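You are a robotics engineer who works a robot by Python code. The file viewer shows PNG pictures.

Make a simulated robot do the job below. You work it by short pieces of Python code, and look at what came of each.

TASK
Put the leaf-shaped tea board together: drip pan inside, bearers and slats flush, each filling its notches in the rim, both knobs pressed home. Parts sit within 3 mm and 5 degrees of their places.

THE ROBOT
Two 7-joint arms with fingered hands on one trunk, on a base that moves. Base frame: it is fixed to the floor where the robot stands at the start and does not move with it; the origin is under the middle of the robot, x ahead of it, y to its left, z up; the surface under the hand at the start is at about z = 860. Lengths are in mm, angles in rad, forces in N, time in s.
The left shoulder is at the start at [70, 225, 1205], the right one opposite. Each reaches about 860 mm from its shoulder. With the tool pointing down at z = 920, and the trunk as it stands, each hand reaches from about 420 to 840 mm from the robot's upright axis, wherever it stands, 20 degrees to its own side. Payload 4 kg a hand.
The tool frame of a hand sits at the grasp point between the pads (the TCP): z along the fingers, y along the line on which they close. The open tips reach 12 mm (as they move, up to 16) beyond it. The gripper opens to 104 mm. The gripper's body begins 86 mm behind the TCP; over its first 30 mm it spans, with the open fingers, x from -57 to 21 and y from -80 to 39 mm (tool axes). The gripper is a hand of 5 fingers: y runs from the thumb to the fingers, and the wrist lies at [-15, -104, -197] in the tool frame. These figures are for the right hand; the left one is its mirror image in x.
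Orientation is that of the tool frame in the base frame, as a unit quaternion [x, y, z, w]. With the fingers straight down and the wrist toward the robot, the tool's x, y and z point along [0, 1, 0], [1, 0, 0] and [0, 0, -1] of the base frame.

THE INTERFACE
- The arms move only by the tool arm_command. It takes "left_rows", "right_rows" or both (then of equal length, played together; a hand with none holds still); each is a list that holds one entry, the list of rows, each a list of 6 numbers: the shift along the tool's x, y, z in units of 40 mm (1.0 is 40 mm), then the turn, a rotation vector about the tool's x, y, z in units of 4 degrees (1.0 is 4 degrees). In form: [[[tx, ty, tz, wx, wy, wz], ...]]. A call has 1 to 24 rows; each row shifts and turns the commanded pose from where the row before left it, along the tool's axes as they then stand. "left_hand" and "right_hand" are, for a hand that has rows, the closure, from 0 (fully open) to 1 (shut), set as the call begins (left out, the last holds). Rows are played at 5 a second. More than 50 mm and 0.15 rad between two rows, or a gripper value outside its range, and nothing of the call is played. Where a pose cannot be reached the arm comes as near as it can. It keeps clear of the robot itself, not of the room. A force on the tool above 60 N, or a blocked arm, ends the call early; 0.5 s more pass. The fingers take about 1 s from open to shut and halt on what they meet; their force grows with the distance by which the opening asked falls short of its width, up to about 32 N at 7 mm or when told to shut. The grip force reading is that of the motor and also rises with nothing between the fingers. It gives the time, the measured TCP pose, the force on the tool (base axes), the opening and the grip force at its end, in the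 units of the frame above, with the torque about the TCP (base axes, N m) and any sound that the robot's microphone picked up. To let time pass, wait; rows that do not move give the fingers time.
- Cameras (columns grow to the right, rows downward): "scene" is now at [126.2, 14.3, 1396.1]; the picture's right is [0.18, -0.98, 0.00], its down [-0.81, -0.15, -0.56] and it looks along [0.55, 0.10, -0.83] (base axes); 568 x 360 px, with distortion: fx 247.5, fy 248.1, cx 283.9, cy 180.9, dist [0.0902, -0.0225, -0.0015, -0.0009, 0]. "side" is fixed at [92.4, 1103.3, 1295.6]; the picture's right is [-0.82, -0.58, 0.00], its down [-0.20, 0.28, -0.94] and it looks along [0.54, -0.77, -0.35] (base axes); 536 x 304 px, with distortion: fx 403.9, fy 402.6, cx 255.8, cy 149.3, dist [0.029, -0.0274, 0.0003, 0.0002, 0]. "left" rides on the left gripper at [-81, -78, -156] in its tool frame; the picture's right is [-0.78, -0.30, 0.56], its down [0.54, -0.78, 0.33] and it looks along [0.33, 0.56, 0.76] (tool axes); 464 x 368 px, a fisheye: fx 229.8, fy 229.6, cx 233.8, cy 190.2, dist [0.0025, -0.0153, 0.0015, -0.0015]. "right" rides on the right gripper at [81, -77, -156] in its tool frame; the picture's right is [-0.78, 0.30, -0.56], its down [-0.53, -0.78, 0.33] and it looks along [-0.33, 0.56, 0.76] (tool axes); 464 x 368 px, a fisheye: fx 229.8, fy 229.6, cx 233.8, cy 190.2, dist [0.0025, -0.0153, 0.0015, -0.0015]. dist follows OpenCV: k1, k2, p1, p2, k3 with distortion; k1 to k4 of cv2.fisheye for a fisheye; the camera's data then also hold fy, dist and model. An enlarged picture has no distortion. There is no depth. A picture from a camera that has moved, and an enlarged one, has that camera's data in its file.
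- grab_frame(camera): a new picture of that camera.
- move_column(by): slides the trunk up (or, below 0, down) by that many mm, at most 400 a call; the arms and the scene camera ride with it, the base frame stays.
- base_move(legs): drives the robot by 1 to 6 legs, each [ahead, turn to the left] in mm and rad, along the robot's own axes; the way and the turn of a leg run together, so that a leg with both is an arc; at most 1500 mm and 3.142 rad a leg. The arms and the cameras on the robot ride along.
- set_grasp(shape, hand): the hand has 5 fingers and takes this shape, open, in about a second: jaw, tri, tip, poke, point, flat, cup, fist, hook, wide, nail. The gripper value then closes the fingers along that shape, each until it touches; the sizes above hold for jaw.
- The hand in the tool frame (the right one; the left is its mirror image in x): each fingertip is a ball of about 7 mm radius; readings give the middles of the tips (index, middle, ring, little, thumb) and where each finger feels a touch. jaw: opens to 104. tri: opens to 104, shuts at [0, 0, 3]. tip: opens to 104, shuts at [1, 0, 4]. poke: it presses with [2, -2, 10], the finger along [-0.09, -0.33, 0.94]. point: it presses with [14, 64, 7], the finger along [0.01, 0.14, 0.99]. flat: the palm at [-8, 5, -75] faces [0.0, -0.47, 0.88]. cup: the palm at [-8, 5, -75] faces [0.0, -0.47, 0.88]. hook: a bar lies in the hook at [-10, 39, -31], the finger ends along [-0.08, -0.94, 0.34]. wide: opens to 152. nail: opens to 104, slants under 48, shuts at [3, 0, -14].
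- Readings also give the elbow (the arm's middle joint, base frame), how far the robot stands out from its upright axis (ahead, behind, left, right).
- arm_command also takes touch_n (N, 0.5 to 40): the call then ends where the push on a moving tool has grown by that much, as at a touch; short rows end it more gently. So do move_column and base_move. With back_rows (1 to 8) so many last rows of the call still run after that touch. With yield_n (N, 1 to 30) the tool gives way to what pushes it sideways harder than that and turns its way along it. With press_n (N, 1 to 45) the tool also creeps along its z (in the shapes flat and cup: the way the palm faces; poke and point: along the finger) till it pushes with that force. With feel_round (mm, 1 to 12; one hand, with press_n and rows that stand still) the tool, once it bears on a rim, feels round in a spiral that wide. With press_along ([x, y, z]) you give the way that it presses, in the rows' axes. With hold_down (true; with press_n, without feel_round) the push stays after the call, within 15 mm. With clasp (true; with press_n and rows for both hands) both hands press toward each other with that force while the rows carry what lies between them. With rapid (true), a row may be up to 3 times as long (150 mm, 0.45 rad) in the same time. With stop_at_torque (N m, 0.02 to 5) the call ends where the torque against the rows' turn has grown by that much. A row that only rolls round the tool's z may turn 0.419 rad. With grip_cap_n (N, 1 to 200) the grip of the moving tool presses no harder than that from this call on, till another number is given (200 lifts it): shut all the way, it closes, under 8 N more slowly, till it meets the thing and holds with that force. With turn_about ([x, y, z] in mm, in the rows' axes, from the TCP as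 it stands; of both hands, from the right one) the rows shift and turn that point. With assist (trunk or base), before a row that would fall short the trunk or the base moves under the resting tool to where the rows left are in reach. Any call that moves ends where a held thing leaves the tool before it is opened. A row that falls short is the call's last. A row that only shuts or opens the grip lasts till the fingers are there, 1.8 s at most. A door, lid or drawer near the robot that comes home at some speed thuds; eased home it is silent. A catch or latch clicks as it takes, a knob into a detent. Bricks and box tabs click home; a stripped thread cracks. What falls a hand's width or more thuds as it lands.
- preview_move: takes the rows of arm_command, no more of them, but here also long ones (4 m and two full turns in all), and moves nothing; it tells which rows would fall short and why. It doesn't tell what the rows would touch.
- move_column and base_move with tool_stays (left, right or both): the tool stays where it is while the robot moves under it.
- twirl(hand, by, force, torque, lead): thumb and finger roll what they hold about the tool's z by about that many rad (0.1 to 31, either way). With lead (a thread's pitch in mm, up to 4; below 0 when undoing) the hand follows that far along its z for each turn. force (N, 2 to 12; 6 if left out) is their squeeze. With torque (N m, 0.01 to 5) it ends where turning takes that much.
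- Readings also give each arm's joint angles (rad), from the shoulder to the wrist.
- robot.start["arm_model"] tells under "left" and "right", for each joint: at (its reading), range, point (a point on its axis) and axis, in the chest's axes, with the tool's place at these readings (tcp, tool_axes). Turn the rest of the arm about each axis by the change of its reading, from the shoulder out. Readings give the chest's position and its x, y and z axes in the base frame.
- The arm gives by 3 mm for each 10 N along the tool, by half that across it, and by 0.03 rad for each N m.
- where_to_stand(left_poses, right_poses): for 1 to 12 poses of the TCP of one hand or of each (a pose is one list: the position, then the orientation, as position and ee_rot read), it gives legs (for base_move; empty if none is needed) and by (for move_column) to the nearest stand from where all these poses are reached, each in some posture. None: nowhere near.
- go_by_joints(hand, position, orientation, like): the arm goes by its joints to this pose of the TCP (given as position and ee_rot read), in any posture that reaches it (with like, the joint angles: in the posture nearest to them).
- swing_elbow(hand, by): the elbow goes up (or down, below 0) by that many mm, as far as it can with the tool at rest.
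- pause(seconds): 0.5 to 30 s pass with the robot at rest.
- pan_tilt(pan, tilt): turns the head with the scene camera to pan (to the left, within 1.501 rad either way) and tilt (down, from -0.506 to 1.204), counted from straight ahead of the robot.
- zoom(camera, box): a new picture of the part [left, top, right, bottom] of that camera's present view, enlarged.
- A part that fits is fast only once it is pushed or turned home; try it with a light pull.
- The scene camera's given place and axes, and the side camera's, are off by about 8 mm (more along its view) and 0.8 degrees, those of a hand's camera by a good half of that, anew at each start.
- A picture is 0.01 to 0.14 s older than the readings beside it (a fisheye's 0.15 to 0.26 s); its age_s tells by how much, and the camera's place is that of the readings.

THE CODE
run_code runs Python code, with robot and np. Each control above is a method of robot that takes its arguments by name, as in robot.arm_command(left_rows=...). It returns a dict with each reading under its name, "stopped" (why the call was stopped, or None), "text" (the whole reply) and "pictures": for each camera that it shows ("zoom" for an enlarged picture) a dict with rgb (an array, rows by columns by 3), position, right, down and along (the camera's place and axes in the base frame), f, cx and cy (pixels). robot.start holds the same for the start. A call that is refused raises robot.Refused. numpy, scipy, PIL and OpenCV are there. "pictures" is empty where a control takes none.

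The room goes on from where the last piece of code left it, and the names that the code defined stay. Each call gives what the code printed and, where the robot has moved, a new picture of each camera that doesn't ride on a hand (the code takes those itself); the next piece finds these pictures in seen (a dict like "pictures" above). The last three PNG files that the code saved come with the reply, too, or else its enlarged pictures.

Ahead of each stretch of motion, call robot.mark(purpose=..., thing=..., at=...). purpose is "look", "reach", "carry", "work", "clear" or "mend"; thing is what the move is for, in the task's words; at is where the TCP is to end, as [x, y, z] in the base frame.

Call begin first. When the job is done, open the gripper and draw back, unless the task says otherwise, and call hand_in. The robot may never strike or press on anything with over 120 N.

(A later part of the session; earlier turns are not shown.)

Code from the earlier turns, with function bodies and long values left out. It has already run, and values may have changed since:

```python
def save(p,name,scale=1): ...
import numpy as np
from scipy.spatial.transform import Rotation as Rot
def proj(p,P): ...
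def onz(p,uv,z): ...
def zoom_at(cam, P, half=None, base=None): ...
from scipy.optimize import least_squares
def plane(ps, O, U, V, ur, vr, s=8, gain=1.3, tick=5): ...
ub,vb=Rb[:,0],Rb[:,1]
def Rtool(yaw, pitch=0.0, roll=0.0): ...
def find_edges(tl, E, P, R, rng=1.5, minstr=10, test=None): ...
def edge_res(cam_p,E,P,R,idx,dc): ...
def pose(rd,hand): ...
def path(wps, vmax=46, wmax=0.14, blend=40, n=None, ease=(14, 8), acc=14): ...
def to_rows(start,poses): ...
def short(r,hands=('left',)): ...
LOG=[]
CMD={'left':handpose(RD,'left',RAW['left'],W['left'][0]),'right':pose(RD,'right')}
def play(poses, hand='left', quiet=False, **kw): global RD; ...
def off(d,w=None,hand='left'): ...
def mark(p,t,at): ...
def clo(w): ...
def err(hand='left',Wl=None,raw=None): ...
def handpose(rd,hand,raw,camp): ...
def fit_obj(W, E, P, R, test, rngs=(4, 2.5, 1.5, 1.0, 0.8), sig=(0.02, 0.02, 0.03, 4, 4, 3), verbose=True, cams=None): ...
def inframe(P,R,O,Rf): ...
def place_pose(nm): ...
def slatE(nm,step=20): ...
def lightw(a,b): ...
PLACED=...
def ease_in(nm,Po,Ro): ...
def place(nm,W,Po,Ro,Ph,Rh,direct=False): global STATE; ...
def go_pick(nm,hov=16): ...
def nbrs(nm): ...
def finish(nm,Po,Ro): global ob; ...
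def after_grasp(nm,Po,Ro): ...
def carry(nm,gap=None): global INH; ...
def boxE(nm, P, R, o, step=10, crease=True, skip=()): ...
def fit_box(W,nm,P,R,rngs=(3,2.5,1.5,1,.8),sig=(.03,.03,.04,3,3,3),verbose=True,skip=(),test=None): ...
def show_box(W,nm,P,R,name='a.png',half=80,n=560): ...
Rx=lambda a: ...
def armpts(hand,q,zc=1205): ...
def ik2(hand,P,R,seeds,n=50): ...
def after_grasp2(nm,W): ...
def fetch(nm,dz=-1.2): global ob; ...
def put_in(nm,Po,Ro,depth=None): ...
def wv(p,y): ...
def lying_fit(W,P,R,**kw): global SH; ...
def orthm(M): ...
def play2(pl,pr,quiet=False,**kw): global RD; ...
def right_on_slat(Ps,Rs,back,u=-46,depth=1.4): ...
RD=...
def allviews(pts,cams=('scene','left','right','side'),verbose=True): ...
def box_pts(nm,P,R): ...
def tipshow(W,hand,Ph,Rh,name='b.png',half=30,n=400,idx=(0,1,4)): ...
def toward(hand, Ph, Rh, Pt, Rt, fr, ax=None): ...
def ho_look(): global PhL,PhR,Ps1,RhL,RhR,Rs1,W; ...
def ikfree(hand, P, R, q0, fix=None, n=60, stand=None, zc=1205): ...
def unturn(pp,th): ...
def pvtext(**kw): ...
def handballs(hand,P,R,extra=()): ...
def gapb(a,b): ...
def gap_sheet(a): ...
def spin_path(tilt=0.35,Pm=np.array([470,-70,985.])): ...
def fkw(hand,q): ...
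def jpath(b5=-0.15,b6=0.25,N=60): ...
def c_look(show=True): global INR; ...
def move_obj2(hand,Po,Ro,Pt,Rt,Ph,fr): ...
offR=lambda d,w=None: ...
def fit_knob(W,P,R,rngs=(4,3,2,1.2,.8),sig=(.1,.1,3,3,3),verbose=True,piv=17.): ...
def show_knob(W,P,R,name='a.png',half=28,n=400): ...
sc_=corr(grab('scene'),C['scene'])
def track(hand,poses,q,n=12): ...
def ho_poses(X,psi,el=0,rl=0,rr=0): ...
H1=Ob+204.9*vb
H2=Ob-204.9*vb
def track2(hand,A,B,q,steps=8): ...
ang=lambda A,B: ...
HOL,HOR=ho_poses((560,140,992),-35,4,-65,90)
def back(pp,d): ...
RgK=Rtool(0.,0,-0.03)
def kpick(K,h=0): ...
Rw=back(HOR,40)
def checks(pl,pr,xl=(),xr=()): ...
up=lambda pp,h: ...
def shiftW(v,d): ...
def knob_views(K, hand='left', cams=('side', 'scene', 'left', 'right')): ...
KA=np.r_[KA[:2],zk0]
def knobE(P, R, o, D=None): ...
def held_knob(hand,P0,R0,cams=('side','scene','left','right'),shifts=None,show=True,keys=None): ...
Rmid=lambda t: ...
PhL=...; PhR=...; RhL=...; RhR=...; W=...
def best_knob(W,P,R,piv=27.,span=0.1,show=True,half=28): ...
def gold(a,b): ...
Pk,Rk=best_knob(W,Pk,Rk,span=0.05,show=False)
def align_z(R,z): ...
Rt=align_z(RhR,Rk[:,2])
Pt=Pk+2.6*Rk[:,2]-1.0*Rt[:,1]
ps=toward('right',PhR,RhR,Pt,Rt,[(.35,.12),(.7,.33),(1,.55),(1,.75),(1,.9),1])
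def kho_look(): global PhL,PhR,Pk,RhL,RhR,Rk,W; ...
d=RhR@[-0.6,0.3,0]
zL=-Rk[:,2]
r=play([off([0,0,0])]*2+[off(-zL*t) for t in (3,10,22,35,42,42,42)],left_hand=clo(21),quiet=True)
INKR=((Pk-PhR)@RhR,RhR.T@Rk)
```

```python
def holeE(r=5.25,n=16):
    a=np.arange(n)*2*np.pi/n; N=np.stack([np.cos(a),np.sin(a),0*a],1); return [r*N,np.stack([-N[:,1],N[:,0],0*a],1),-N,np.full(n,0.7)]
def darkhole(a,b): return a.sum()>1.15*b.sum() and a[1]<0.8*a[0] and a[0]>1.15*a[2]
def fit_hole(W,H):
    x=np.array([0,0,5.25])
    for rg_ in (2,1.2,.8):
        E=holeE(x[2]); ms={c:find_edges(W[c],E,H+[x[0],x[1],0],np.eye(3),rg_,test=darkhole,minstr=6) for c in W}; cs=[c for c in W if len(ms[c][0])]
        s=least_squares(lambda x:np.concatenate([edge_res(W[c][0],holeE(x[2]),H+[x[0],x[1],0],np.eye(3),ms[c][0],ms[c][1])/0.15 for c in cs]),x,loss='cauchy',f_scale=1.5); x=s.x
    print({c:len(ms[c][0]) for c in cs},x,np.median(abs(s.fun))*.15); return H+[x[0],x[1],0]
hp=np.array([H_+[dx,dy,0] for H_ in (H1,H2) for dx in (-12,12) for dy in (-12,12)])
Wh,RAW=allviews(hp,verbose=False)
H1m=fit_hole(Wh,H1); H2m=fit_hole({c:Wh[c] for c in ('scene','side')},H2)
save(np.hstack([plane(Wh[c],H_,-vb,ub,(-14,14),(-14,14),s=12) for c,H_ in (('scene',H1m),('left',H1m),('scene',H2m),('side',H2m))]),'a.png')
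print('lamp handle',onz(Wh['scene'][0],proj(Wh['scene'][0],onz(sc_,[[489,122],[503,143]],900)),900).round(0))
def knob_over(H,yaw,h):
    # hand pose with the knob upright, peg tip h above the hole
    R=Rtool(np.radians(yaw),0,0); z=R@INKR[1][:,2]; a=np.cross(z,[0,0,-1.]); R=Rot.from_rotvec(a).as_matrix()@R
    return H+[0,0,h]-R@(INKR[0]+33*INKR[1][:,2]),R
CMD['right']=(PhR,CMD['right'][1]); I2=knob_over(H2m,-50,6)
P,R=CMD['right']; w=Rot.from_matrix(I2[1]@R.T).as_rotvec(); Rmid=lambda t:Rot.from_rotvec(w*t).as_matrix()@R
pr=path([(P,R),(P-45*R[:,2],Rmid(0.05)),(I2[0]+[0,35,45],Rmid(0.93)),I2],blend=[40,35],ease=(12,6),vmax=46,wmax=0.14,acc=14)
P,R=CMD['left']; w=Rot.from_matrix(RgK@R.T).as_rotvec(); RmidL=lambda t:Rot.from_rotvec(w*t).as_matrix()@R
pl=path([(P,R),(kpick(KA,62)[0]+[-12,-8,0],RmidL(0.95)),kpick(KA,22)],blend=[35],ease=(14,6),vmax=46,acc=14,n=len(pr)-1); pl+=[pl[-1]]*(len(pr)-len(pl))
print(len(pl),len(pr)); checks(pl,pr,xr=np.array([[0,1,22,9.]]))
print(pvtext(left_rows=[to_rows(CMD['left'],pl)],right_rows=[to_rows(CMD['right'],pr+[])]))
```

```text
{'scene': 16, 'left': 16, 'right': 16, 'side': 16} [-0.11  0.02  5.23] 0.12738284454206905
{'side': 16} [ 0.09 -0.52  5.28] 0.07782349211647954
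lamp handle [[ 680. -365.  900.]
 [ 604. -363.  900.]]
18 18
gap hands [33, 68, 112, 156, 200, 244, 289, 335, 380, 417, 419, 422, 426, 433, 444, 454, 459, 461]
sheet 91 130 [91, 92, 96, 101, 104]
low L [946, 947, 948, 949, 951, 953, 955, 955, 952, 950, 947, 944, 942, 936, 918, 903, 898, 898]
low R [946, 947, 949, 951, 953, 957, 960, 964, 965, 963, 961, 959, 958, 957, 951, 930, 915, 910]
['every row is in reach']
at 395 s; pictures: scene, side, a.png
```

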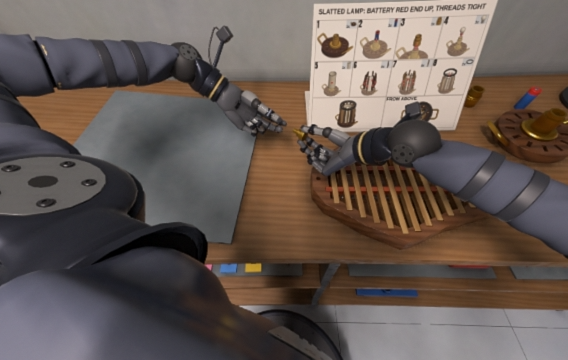

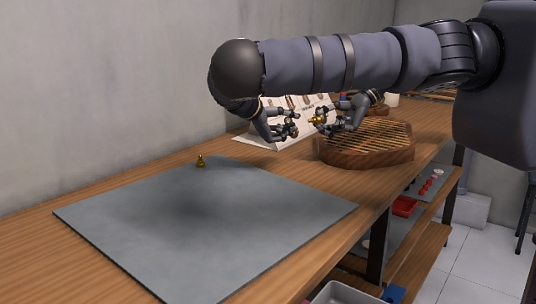

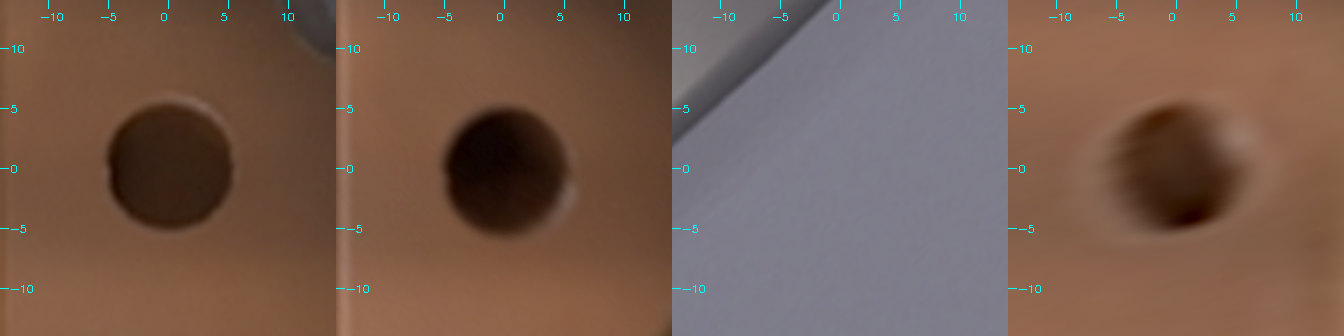

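```python
H2m=H2+[0,-0.1,0]
mark('carry','knob',I2[0]-[0,0,18])
r=play2(pl+[pl[-1]]*4,pr+[pr[-1]]*4)
def ins_look(H,cams=('scene','right','side','left')):
    global W,PhR,RhR,Pk,Rk,INKR
    Pc,Rc=CMD['right']; W=held_knob('right',Pc+Rc@INKR[0],Rc@INKR[1],cams=cams); PhR,RhR=handpose(RD,'right',None,W['right'][0]); err('right',W['right'])
    P0,R0=PhR+RhR@INKR[0],RhR@INKR[1]; print('by the hand: tip',P0+33*R0[:,2]-H,'axis',R0[:,2].round(3).tolist())
    Pk,Rk=best_knob(W,P0,R0,piv=6.5,span=0.04); print('by the fit: tip',Pk+33*Rk[:,2]-H,'axis',Rk[:,2].round(3).tolist(),'head face',(Pk-H).round(2))
    return P0,R0
P0k,R0k=ins_look(H2m,cams=('scene','right','side'))
```

```text
t 399.0 left P [800.4 358.3 920.9] yaw -0.16 z [0.025, -0.009, -1.0] F [0.3, 0.3, -0.5] T [0.01, 0.04, 0.01] w 21.6 g 0.1 q [1.1, 1.477, -1.344, 1.698, 0.878, -0.958, 1.143]
t 399.0 right P [ 499.1 -300.2  942.5] yaw -49.77 z [-0.031, -0.009, -0.999] F [0.3, 0.0, 0.0] T [-0.03, 0.03, -0.03] w 16.5 g 18.0 q [1.653, 0.473, -1.915, 1.407, -2.096, 1.096, -1.78]
    ['left_mean force: [-0.05, 0.13, -0.2]', 'right_mean force: [0.21, -0.05, -0.26]', 'right_touch: [[7.7, 10.4, 3.3], [-6.7, 12.0, 4.3], -, -, [-0.1, -11.5, 3.0]]', "left joints allow a turn about the tool's z of: [2.269, -2.618]", "right joints allow a turn about the tool's z of: [1.396, -0.698]"]
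read-cmd [0.35 0.92 0.59] [-0.15  0.1   0.24]  cam-cmd [-1.24 -0.96 -1.72] [ 0.07  0.07 -0.06]
by the hand: tip [-1.19 -1.34  4.28] axis [-0.001, 0.001, -1.0]
  fit {'scene': (1, 1, -0.02), 'right': (11, 9, -0.03), 'side': (8, 8, 0.0)} cost 6.8
by the fit: tip [0.01 0.06 4.29] axis [0.051, 0.03, -0.998] head face [-1.68 -0.93 37.23]
at 399 s; pictures: scene, side, a.png
```

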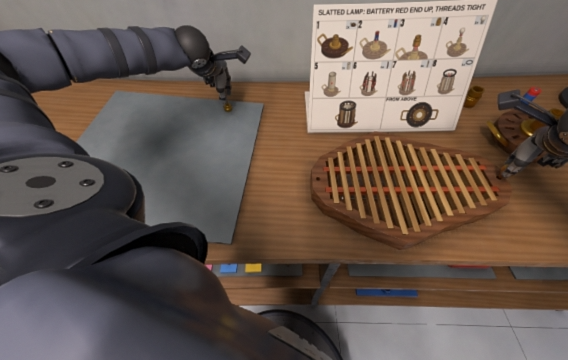

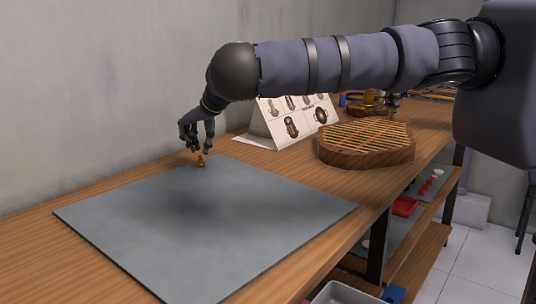

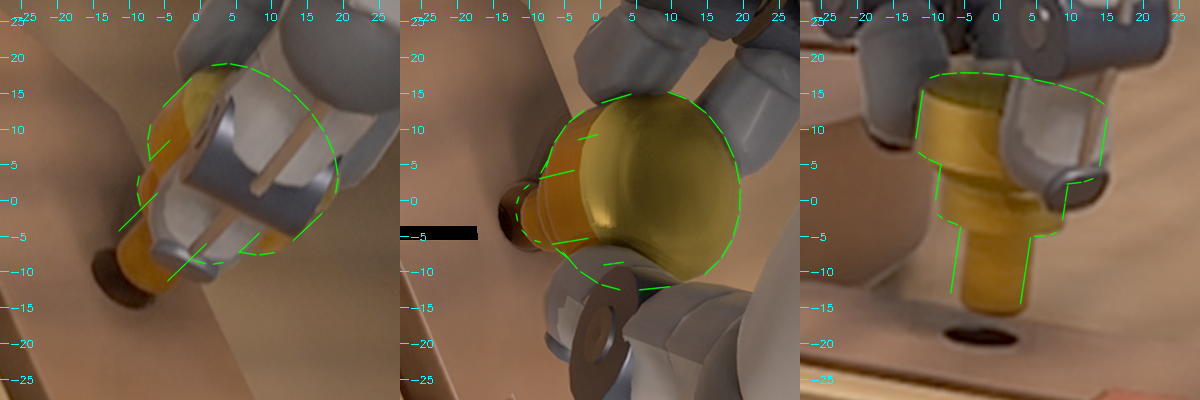

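```python
def gold(a,b):
    s=lambda x:(x[1]-x[2])/(x[1]+4.); return (s(a)>0.3 and a[1]>0.64*a[0] or s(a)>0.42) and s(a)>s(b)+0.08
Pk,Rk=best_knob(W,P0k,R0k,piv=6.5,span=0.03); print('tip',Pk+33*Rk[:,2]-H2m,'axis',Rk[:,2].round(3).tolist())
for c in W:
    try: fit_hole({c:W[c]},H2m)
    except Exception as e: print(c,'-')
```

```text
fit {'scene': (11, 11, -0.01), 'right': (25, 20, 0.02), 'side': (21, 21, -0.07)} cost 31.2
tip [-1.3  -0.04  4.41] axis [0.005, 0.019, -1.0]
{'scene': 11} [ 0.17 -0.46  5.37] 0.030616268360972754
{'right': 8} [-0.3  -0.16  5.3 ] 0.0761371695585904
{'side': 15} [ 0.33 -1.08  5.44] 0.057638636442163715
at 399 s; pictures: a.png
```

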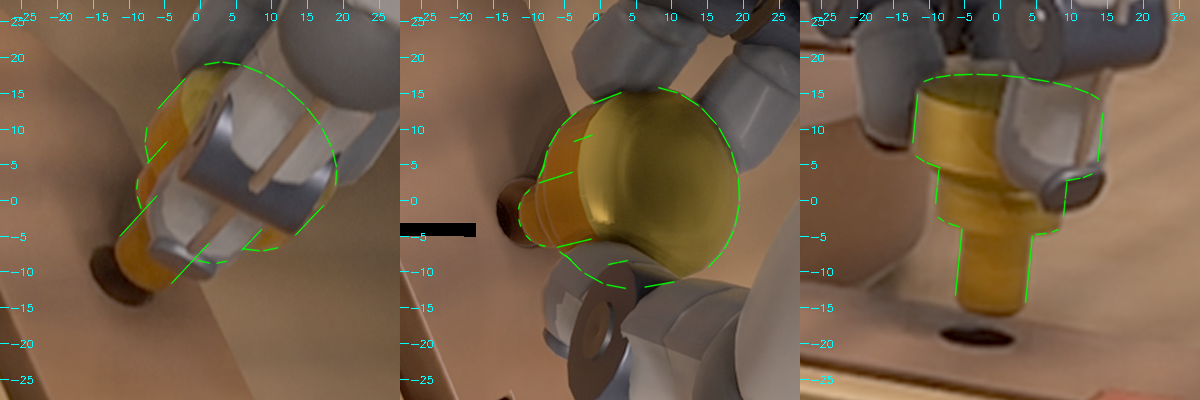

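```python
mark('work','knob',PhR+[1.1,0,-17.5])
d=np.array([1.05,0.0,0])
ps=[offR(d+[0,0,-1]),offR(d+[0,0,-2.5])]+[offR(d+[0,0,-z]) for z in (4,5.5,7.5,10,12.5,14.5,16,17.3,18.5)]
z0=pose(RD,'right')[0][2]
r=play(ps,hand='right',touch_n=7); print('went down',z0-pose(RD,'right')[0][2]); 
P0k,R0k=ins_look(H2m,cams=('scene','right','side'))
```

```text
t 401.9 right P [ 500.4 -300.1  930. ] yaw -49.87 z [-0.024, -0.011, -1.0] F [-0.7, -0.4, 0.5] T [-0.01, 0.03, -0.02] w 16.6 g 18.4 q [1.632, 0.464, -1.92, 1.395, -2.121, 1.08, -1.763]
STOPPED: stopped in row 11 (right hand): the force on the tool changed by as much as was asked; the commanded pose now lies on the row's line, as far along as the tool got
    ['right_touch: [[7.1, 11.5, 4.3], [-7.1, 12.2, 4.3], -, -, [0.8, -12.0, 2.2]]', "right joints allow a turn about the tool's z of: [1.396, -0.698]", "stopped in row 11 (right hand): the force on the tool changed by as much as was asked; the commanded pose now lies on the row's line, as far along as the tool got"]
went down 12.5
read-cmd [0.35 0.92 0.59] [-0.16  0.1   0.24]  cam-cmd [-0.94 -0.43 -0.9 ] [-0.01  0.31 -0.04]
by the hand: tip [ 0.5  -0.81 -7.4 ] axis [0.002, -0.002, -1.0]
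  fit {'scene': (8, 7, -0.01), 'right': (20, 18, -0.05), 'side': (17, 14, 0.0)} cost 25.6
by the fit: tip [-0.38  0.26 -7.22] axis [-0.03, 0.017, -0.999] head face [ 0.61 -0.31 25.76]
at 402 s; pictures: scene, side, a.png
```

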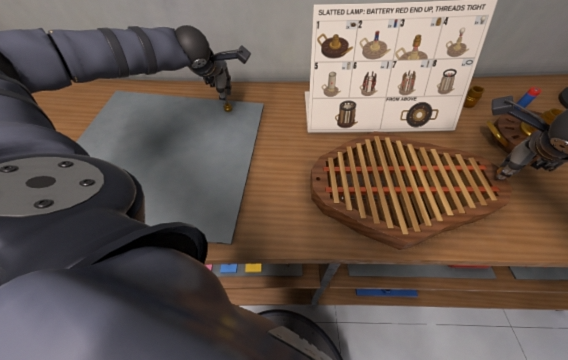

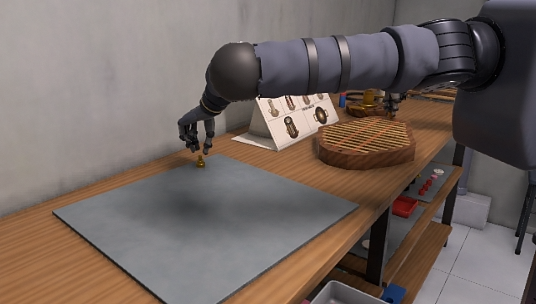

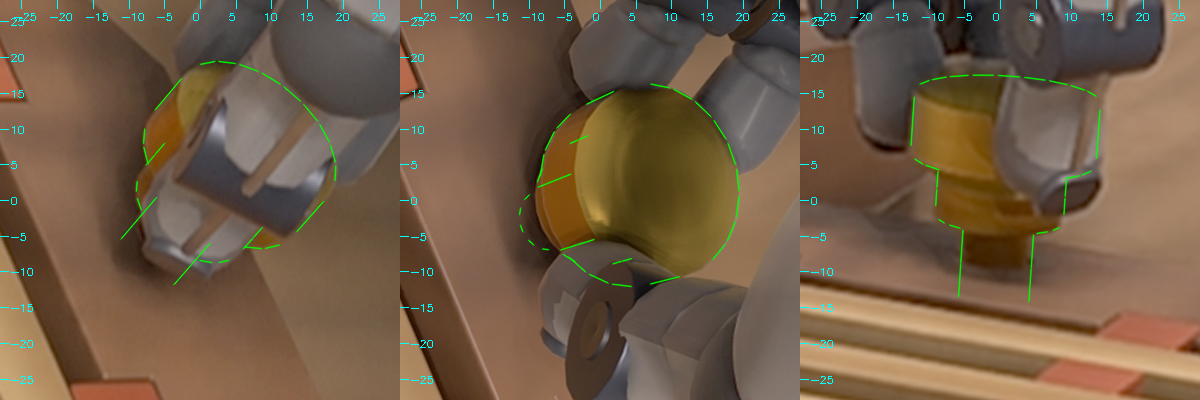

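```python
def press(hand,n,force,**kw):
    global RD
    p0=pose(RD,hand)[0]; RD=robot.arm_command(**{hand+'_rows':[[[0.]*6]*n]},press_n=force,**kw); LOG.append(RD); short(RD,(hand,)); print('moved',pose(RD,hand)[0]-p0)
    CMD[hand]=(CMD[hand][0]+pose(RD,hand)[0]-p0,CMD[hand][1]); return RD
r=press('right',7,15); print(RD['right_fingertips'])
P0k,R0k=ins_look(H2m,cams=('scene','right','side'))
```

```text
t 403.5 right P [ 500.4 -300.   925.6] yaw -49.87 z [-0.02, -0.016, -1.0] F [-1.1, -1.4, 13.8] T [-0.01, 0.06, -0.05] w 17.8 g 17.9 q [1.621, 0.463, -1.922, 1.391, -2.136, 1.072, -1.752]
    ['left_mean force: [-0.04, -0.06, 0.15]', 'right_mean force: [-0.12, -1.04, 10.99]', 'right_touch: [[7.3, 10.5, 3.1], [-6.8, 11.0, 3.5], -, -, [0.0, -12.7, 3.4]]', "right joints allow a turn about the tool's z of: [1.396, -0.698]"]
moved [ 0.   0.1 -4.4]
[[9.0, 13.6, 2.7], [-8.5, 15.1, 3.5], [-25.0, -5.0, -65.9], [-36.6, -5.9, -70.8], [0.4, -17.5, 3.0]]
read-cmd [0.35 0.92 0.59] [-0.44 -0.12  0.25]  cam-cmd [-0.63 -0.5   0.79] [-0.28 -0.19 -0.05]
by the hand: tip [  1.07  -0.92 -10.1 ] axis [0.01, -0.007, -1.0]
  fit {'scene': (8, 7, -0.0), 'right': (18, 16, -0.03), 'side': (17, 13, 0.02)} cost 29.5
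by the fit: tip [ 0.55 -0.17 -8.91] axis [0.014, -0.012, -1.0] head face [ 0.08  0.24 24.08]
at 404 s; pictures: scene, side, a.png
```

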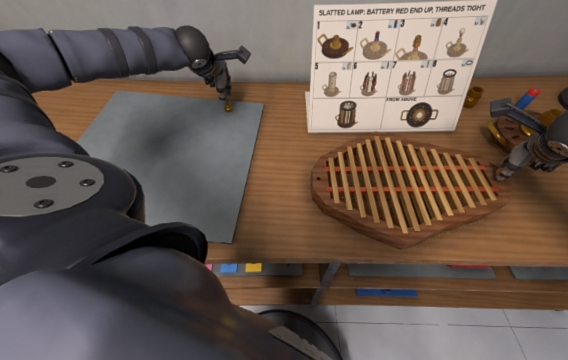

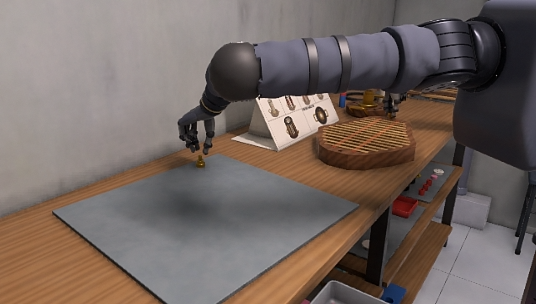

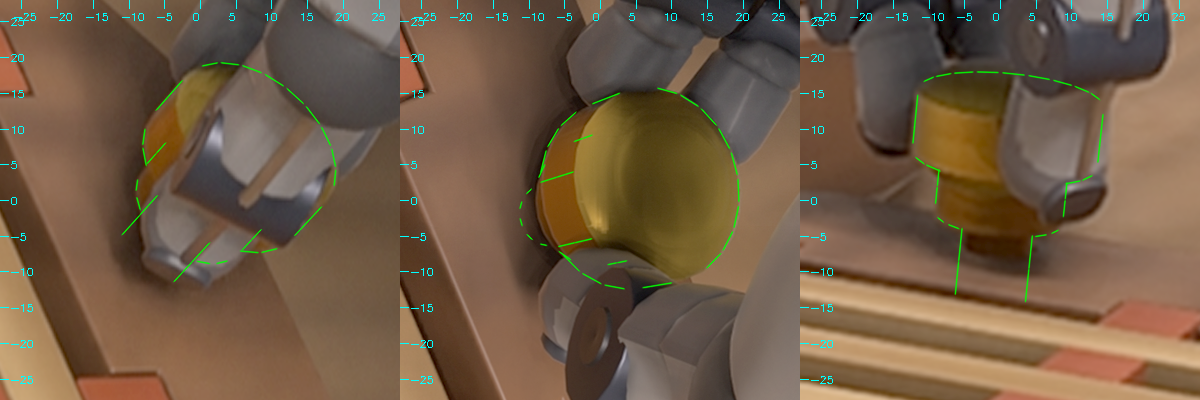

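```python
r=press('right',8,25); print(RD['right_fingertips'])
P0k,R0k=ins_look(H2m,cams=('scene','right','side'))
```

```text
t 405.3 right P [ 501.4 -300.3  916.7] yaw -49.87 z [-0.013, -0.016, -1.0] F [-0.2, -1.3, 20.6] T [0.08, 0.1, -0.01] w 18.6 g 17.8 q [1.604, 0.459, -1.927, 1.379, -2.154, 1.054, -1.744]
    ['left_mean force: [0.13, -0.07, 0.02]', 'right_mean force: [-1.39, -1.24, 19.08]', 'right_touch: [[6.6, 10.6, 1.7], [-6.6, 12.4, 3.9], -, -, [-0.9, -15.4, 3.2]]', "right joints allow a turn about the tool's z of: [1.396, -0.698]", 'heard: snap']
moved [ 1.  -0.3 -8.9]
[[9.0, 13.6, 2.7], [-8.5, 15.1, 3.5], [-25.0, -5.0, -65.9], [-36.6, -5.9, -70.8], [-1.9, -18.3, 1.9]]
read-cmd [0.35 0.92 0.59] [-0.43 -0.49  0.25]  cam-cmd [-1.22 -0.54  1.87] [-0.46 -0.5  -0.02]
by the hand: tip [  1.64  -1.36 -17.92] axis [0.016, -0.01, -1.0]
  fit {'scene': (7, 6, -0.03), 'right': (23, 19, -0.09), 'side': (8, 7, 0.09)} cost 22.4
by the fit: tip [  1.07  -0.69 -12.83] axis [0.038, -0.019, -0.999] head face [-0.2  -0.07 20.14]
at 405 s; pictures: scene, side, a.png
```

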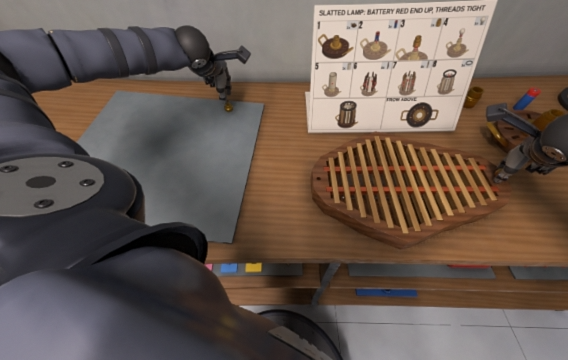

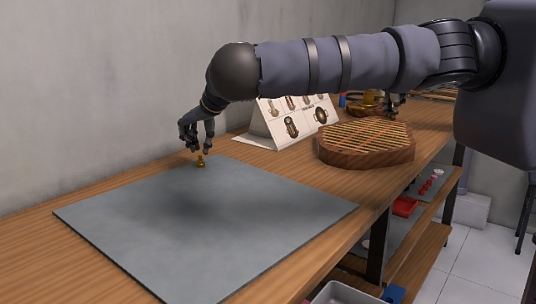

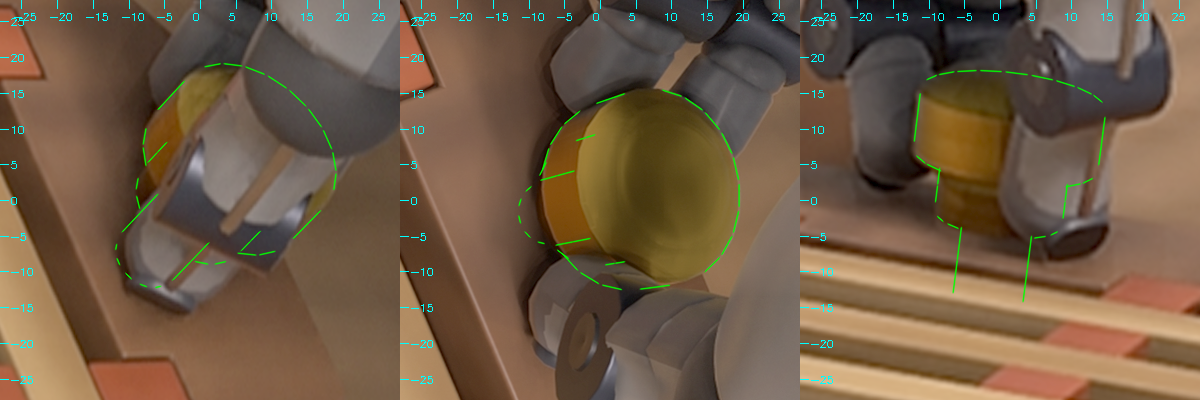

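```python
def fz(hand='right'):
    l=[l for l in RD['text'].split('\n') if l.startswith(hand+'_mean force')]; return eval(l[0].split(':')[1])[2] if l else RD[hand+'_contact_force'][2]
r=play([offR([0,0,z]) for z in (2,4,4,4)],hand='right',quiet=True); print(pose(RD,'right')[0],fz(),RD['right_contact_force'])
f=RD['right_contact_force'][2]
if f>-3:
    r=play([offR([0,0,z]) for z in np.arange(1,9)*0.8],hand='right',touch_n=float(np.clip(f+5,3,20)))
P0k,R0k=ins_look(H2m,cams=('scene','right','side'))
```

```text
[ 501.3 -300.3  916.6] 15.13 [0.5, -1.2, 14.6]
t 408.1 right P [ 501.2 -300.2  917. ] yaw -49.77 z [-0.024, -0.009, -1.0] F [0.9, -1.5, 5.2] T [-0.01, 0.0, 0.0] w 18.4 g 18.4 q [1.607, 0.461, -1.925, 1.384, -2.145, 1.063, -1.749]
    ['right_touch: [[6.4, 11.3, 2.7], [-6.9, 12.0, 2.6], -, -, [-0.8, -12.8, 1.6]]', "right joints allow a turn about the tool's z of: [1.396, -0.698]"]
read-cmd [ 0.15  1.02 -9.51] [-0.05  0.14  0.35]  cam-cmd [-1.65  0.05 -9.77] [-0.15 -0.08 -0.01]
by the hand: tip [  0.99  -0.6  -19.16] axis [0.008, -0.004, -1.0]
  fit {'scene': (7, 7, -0.05), 'right': (20, 17, -0.15), 'side': (8, 7, 0.14)} cost 20.4
by the fit: tip [  0.61  -0.67 -12.53] axis [0.023, -0.026, -0.999] head face [-0.14  0.19 20.45]
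at 408 s; pictures: scene, side, a.png
```

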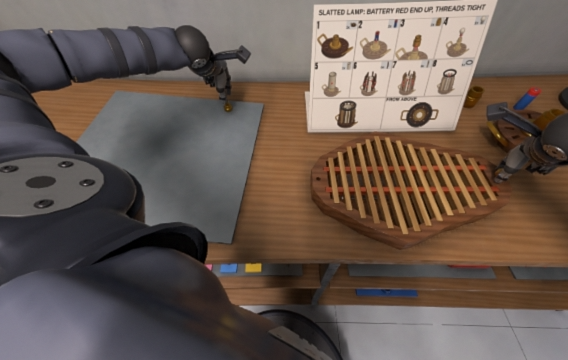

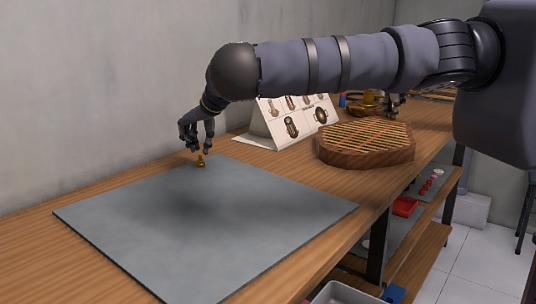

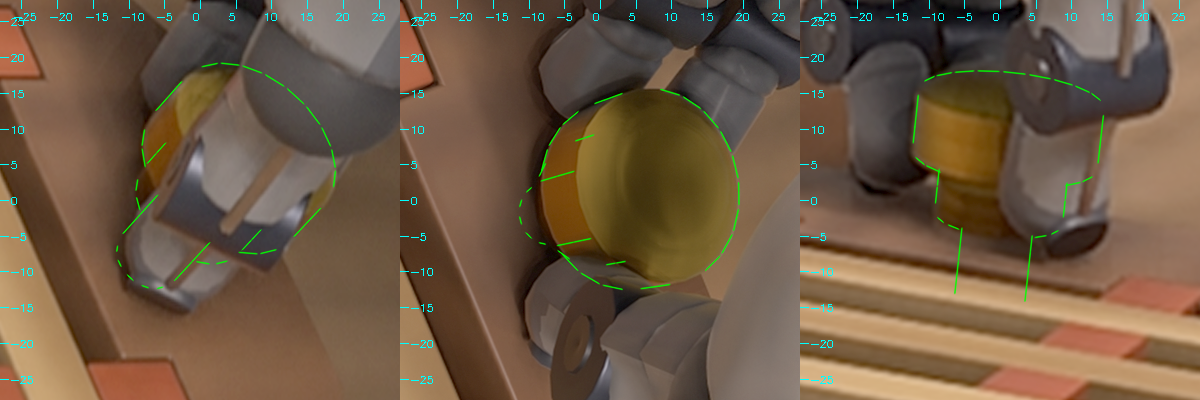

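```python
r=play([offR([0,0,z]) for z in (1.5,3,4.2,5.2,5.2,5.2,5.2)],hand='right')
P0k,R0k=ins_look(H2m,cams=('scene','right','side')); print('board',[ (k,np.round(inframe(*fit_obj({c:W[c] for c in ('scene','side')},slatE(k,14),*PLACED[k],lightw,rngs=(2,1.2,.8),verbose=False),*place_pose(k))[0],2)) for k in 'j'])
```

```text
t 409.6 right P [ 501.6 -299.3  919. ] yaw -49.87 z [-0.026, -0.01, -1.0] F [2.8, -0.3, 0.0] T [-0.02, -0.02, 0.04] w 18.0 g 18.3 q [1.611, 0.461, -1.925, 1.388, -2.14, 1.066, -1.752]
    ['left_mean force: [-0.12, 0.21, 0.01]', 'right_mean force: [1.96, -0.95, 0.96]', 'right_touch: [[6.8, 9.3, 2.7], [-6.7, 12.7, 2.9], -, -, [-1.0, -13.3, 1.9]]', "right joints allow a turn about the tool's z of: [1.396, -0.698]"]
read-cmd [  0.55   1.92 -12.71] [-0.09  0.25  0.24]  cam-cmd [ -1.68   0.04 -14.41] [-0.03  0.18  0.04]
by the hand: tip [  0.82  -0.55 -18.61] axis [0.004, -0.002, -1.0]
  fit {'scene': (8, 6, -0.04), 'right': (20, 17, -0.08), 'side': (9, 7, 0.04)} cost 22.1
by the fit: tip [  1.1   -1.13 -12.87] axis [0.042, -0.036, -0.998] head face [-0.27  0.07 20.08]
board [('j', array([ 0.05, -0.3 , -0.1 ]))]
at 410 s; pictures: scene, side, a.png
```

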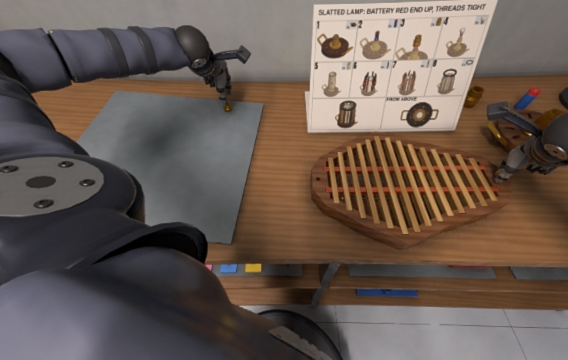

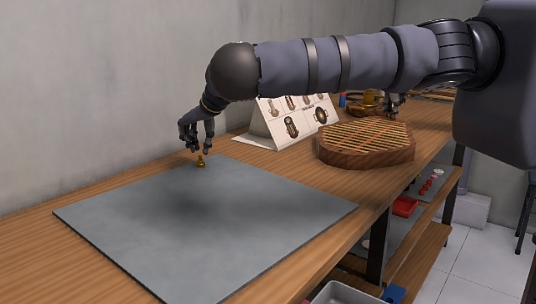

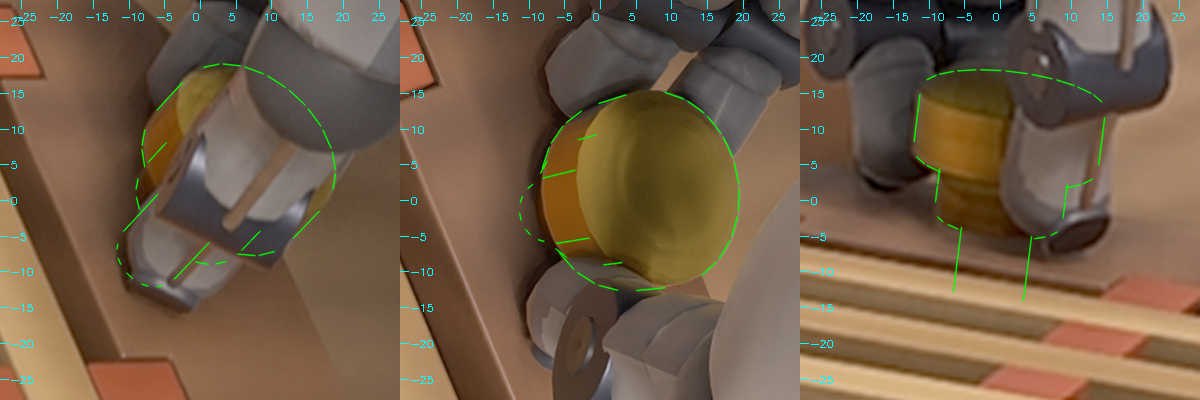

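```python
r=play([offR([0,0,z]) for z in (1.2,2.4,3.6,4.8,4.8,4.8,4.8)],hand='right',touch_n=4.5)
P0k,R0k=ins_look(H2m,cams=('scene','right','side'))
```

```text
t 411.2 right P [ 500.3 -301.   920.7] yaw -49.88 z [-0.031, -0.009, -0.999] F [0.7, 0.8, -1.0] T [0.01, -0.04, 0.03] w 17.7 g 12.1 q [1.614, 0.464, -1.923, 1.393, -2.136, 1.072, -1.754]
    ['left_mean force: [0.06, -0.17, 0.0]', 'right_mean force: [0.8, 0.24, -0.91]', 'right_touch: [[6.5, 11.0, 3.6], [-7.7, 11.6, 3.7], -, -, [-0.9, -13.0, 2.1]]', "right joints allow a turn about the tool's z of: [1.396, -0.698]"]
read-cmd [ -0.75   0.22 -15.81] [-0.06  0.5   0.24]  cam-cmd [ -1.02  -0.33 -18.04] [0.03 0.35 0.3 ]
by the hand: tip [  1.4   -0.88 -17.44] axis [0.001, -0.001, -1.0]
  fit {'scene': (9, 7, -0.14), 'right': (19, 18, -0.1), 'side': (10, 6, 0.11)} cost 29.9
by the fit: tip [ -1.91  -0.27 -12.9 ] axis [-0.08, 0.005, -0.997] head face [ 0.73 -0.45 19.99]
at 411 s; pictures: scene, side, a.png
```

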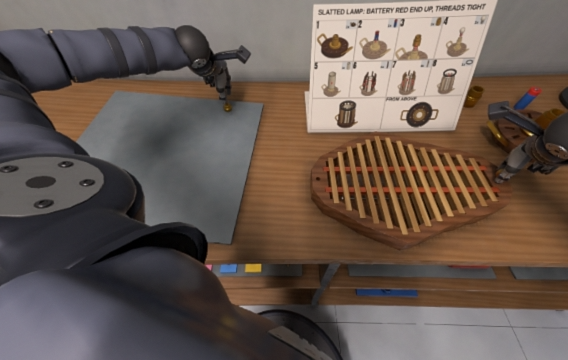

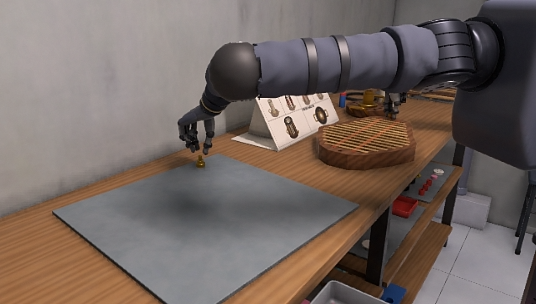

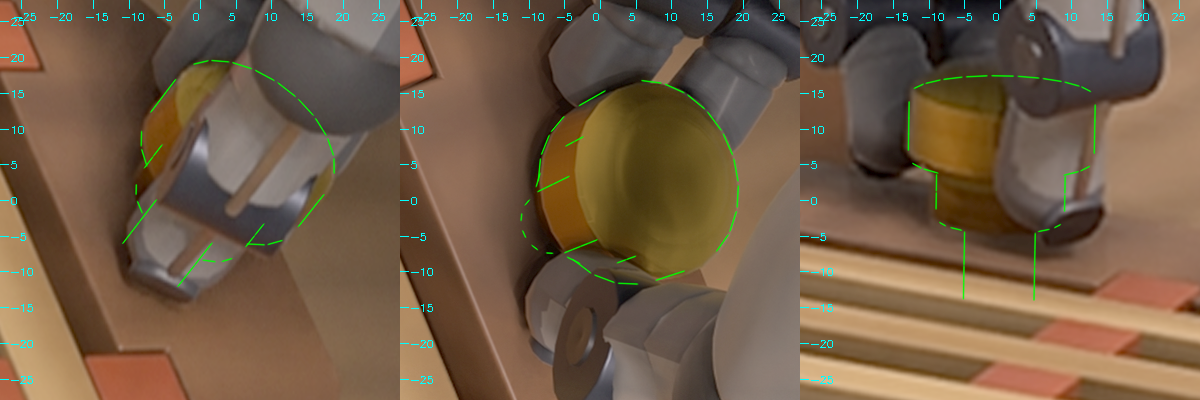

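```python
r=play([offR([0,0,z]) for z in (1.2,2.4,3.6,3.6,3.6,3.6)],hand='right',touch_n=3.5)
P0k,R0k=ins_look(H2m,cams=('scene','right','side'))
```

```text
t 412.6 right P [ 501.  -301.8  921.7] yaw -49.77 z [-0.029, -0.008, -1.0] F [-0.7, 0.4, -4.0] T [-0.05, -0.07, 0.02] w 15.9 g 18.2 q [1.618, 0.463, -1.922, 1.393, -2.133, 1.073, -1.756]
    ['left_mean force: [-0.03, -0.06, -0.16]', 'right_mean force: [-0.15, 0.24, -4.39]', 'right_touch: [[6.2, 9.9, 2.9], [-7.9, 11.1, 5.1], -, -, [-1.7, -12.9, 2.8]]', "right joints allow a turn about the tool's z of: [1.396, -0.698]"]
read-cmd [ -0.05  -0.58 -18.41] [-0.02  0.39  0.35]  cam-cmd [ -0.87  -0.07 -20.71] [0.25 0.25 0.12]
by the hand: tip [  1.59  -0.51 -16.52] axis [0.003, 0.003, -1.0]
  fit {'scene': (7, 6, 0.01), 'right': (20, 17, -0.09), 'side': (11, 7, -0.07)} cost 27.7
by the fit: tip [  0.99  -0.46 -12.62] axis [0.034, -0.004, -0.999] head face [-0.13 -0.33 20.36]
at 413 s; pictures: scene, side, a.png
```

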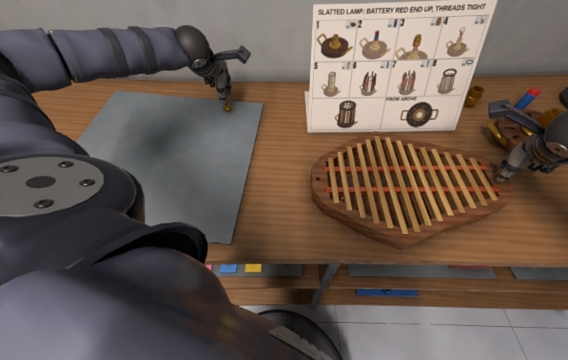

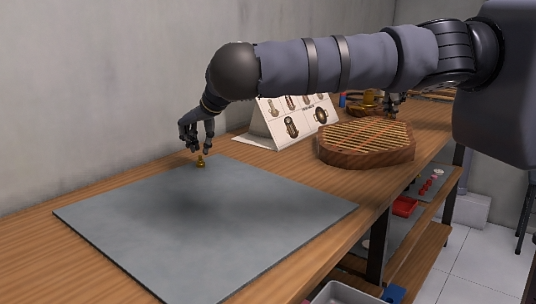

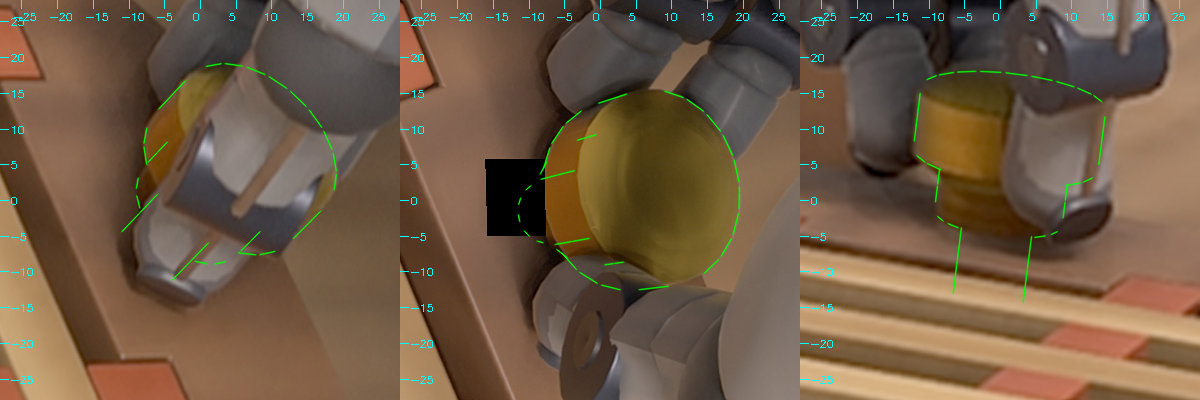

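```python
CMD['right']=(PhR+[0,0,3],CMD['right'][1]); P,R=CMD['right']
w=Rot.from_matrix(Rw[1]@R.T).as_rotvec(); Rmid=lambda t:Rot.from_rotvec(w*t).as_matrix()@R
pr=[(P-[0,0,2.5],R),(P-[0,0,2.5],R)]+path([(P-[0,0,2.5],R),(P+[0,0,62],R),(Rw[0]+[-15,-45,3],Rmid(0.9)),Rw],blend=[30,40],ease=(7,12),vmax=46,wmax=0.14,acc=14)
print(len(pr)); checks([CMD['left']]*len(pr),pr); pt_=pvtext(right_rows=[to_rows(CMD['right'],pr)]); print(pt_)
if pt_==['every row is in reach']:
    mark('clear','knob',Rw[0])
    r=play(pr+[pr[-1]]*2,hand='right',right_hand=clo(37))
    W=knob_views(KA); Ph,Rh=handpose(RD,'left',None,W['left'][0]); err('left',W['left']); print('hand vs knob',Ph-KA)
    tipshow(W,'left',Ph,Rh,'b.png'); show_knob(W,KA,np.eye(3))
    save(zoom_at('side',H2m+[0,0,10],half=20),'c.png',1.5)
```

```text
21
gap hands [460, 460, 460, 461, 459, 456, 450, 446, 443, 440, 424, 400, 375, 351, 328, 304, 282, 260, 238, 223, 217]
sheet 128 134 [128, 128, 128, 128, 128]
low L [898, 898, 898, 898, 898, 898, 898, 898, 898, 898, 898, 898, 898, 898, 898, 898, 898, 898, 898, 898, 898]
low R [896, 896, 903, 924, 955, 962, 962, 963, 964, 964, 965, 965, 960, 956, 953, 949, 947, 944, 941, 939, 938]
['every row is in reach']
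t 417.3 right P [537.2 110.5 994.2] yaw 61.51 z [0.57, 0.819, 0.066] F [-0.4, -1.0, 0.0] T [0.02, 0.0, -0.01] w 38.4 g 0.0 q [1.222, 0.309, -1.529, 1.696, -1.553, 0.6, -0.421]
    ['left_mean force: [-0.02, 0.2, -0.22]', 'right_mean force: [0.24, 0.31, 0.05]', "right joints allow a turn about the tool's z of: [5.061, -0.873]"]
side 28 [-0.12  0.4  -0.9 ]
scene 20 [-0.55 -0.64 -0.86]
left 21 [-0.58 -2.69 -0.  ]
right 33 [-0.64  0.19 -0.57]
read-cmd [ 1.17  0.69 -0.2 ] [-0.48  0.26 -0.17]  cam-cmd [-1.03 -1.07  0.17] [-0.39  0.14 -0.17]
hand vs knob [-1.03 -1.07 52.97]
at 417 s; pictures: scene, side, b.png, a.png, c.png
```

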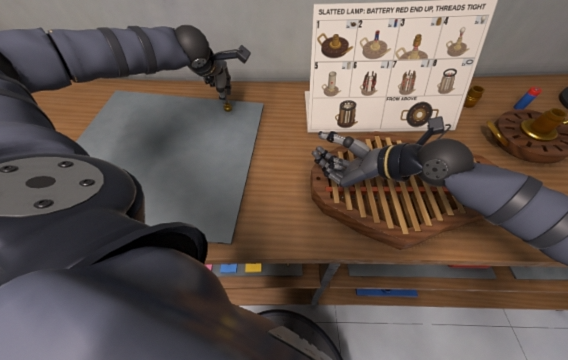

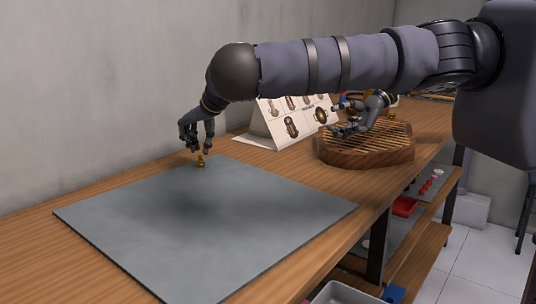

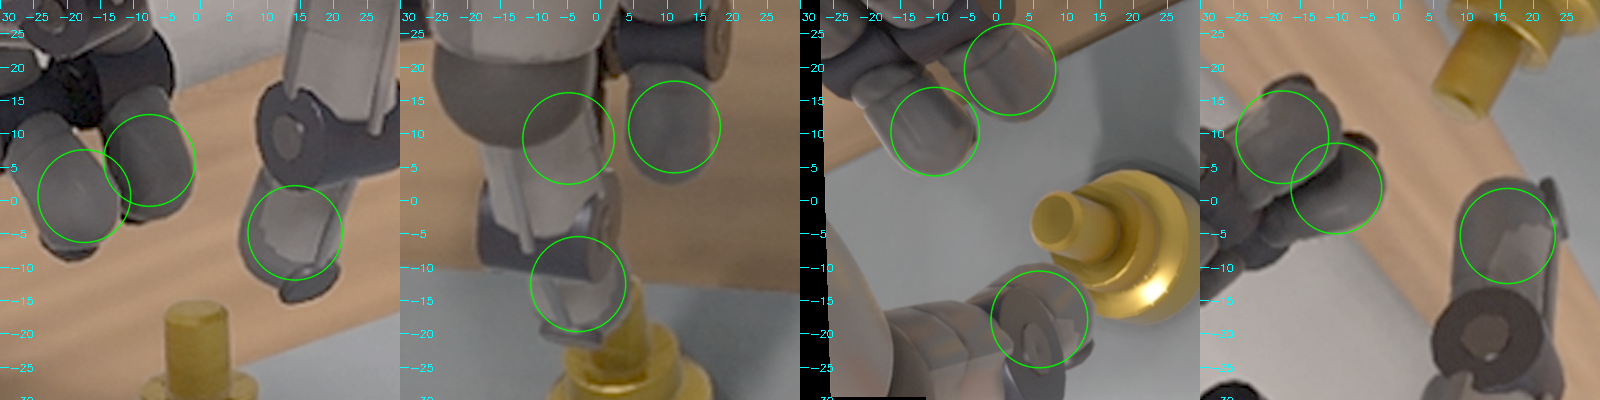

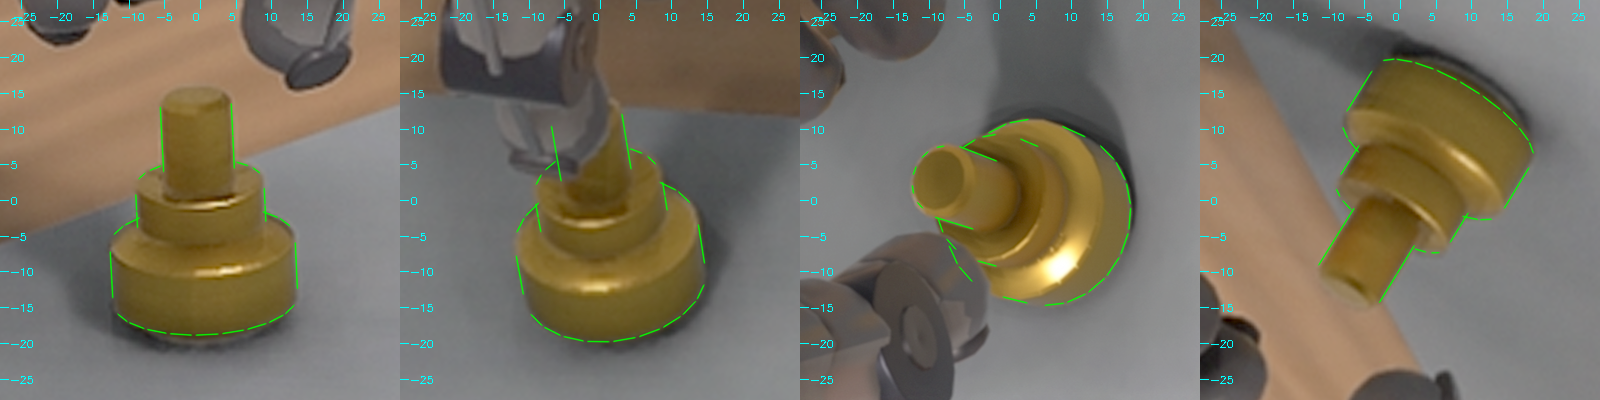

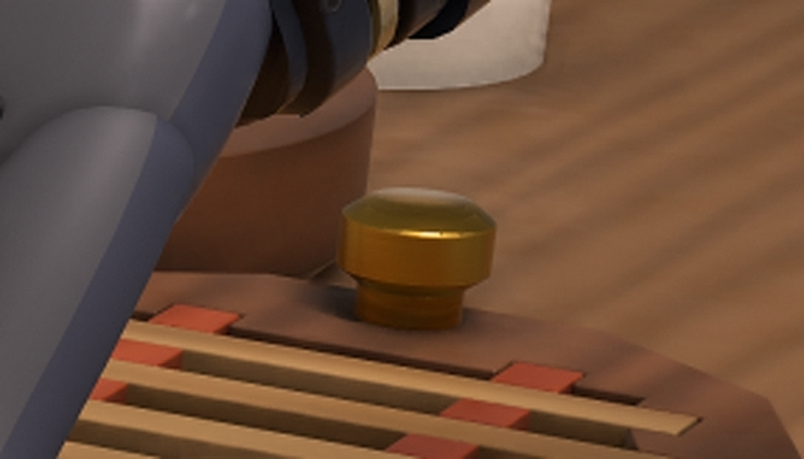

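```python
Ph=KA+[-0.4,-0.4,51.6]; CMD['left']=(Ph,CMD['left'][1])
Pt=KA+[0,0,31.2]-1.5*RgK[:,1]*[1,1,0]
mark('reach','knob',Pt)
ps=toward('left',Ph,Rh,Pt,Rh,[(.5,.12),(1,.34),(1,.58),(1,.8),(1,.94),1],ax=np.array([0,0,1.]))
r=play(ps,touch_n=3,quiet=True)
if r['stopped']: short(r)
else:
    r=play([CMD['left']]*3,left_hand=1.0,grip_cap_n=8); print(RD['left_fingertips'])
    tc=[l for l in RD['text'].split('\n') if l.startswith('left_touch')]
    if tc and tc[0].count('[')>=4:
        mark('carry','knob',HOL[0]); r=play([off([0,0,z]) for z in (1.5,4,7,9,9,9)])
save(zoom_at('side',KA+[0,0,30],half=25),'a.png',2); save(zoom_at('left',KA+[0,0,25],half=50),'b.png',1.5)
```

```text
t 420.4 left P [800.6 357.8 901.2] yaw -0.16 z [0.025, -0.009, -1.0] F [0.4, -0.1, 0.5] T [-0.03, -0.03, -0.01] w 2.3 g 7.7 q [1.065, 1.463, -1.36, 1.684, 0.841, -0.92, 1.183]
    ['left_mean force: [0.08, -0.01, 0.37]', 'left_touch: [[-3.6, 2.8, 4.5], [3.4, 3.1, 4.7], -, -, [0.6, -3.4, 2.7]]', 'right_mean force: [0.12, 0.31, 0.05]', "left joints allow a turn about the tool's z of: [0.524, -2.618]"]
[[-9.3, 5.3, 4.1], [7.7, 6.3, 3.8], [25.3, -6.0, -61.2], [35.6, -6.5, -67.0], [-1.0, -10.3, 2.0]]
t 421.8 left P [800.  359.2 910.5] yaw -0.16 z [0.025, -0.009, -1.0] F [-0.7, -0.4, -0.6] T [-0.02, 0.0, 0.01] w 2.3 g 7.3 q [1.075, 1.468, -1.347, 1.689, 0.859, -0.935, 1.164]
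    ['left_mean force: [-0.01, 0.22, -0.36]', 'left_touch: [[-4.3, 1.5, 3.7], [5.1, 3.3, 4.0], -, -, [-0.4, -4.2, 3.2]]', 'right_mean force: [0.02, 0.0, -0.25]', "left joints allow a turn about the tool's z of: [2.269, -2.618]"]
at 422 s; pictures: scene, side, a.png, b.png
```

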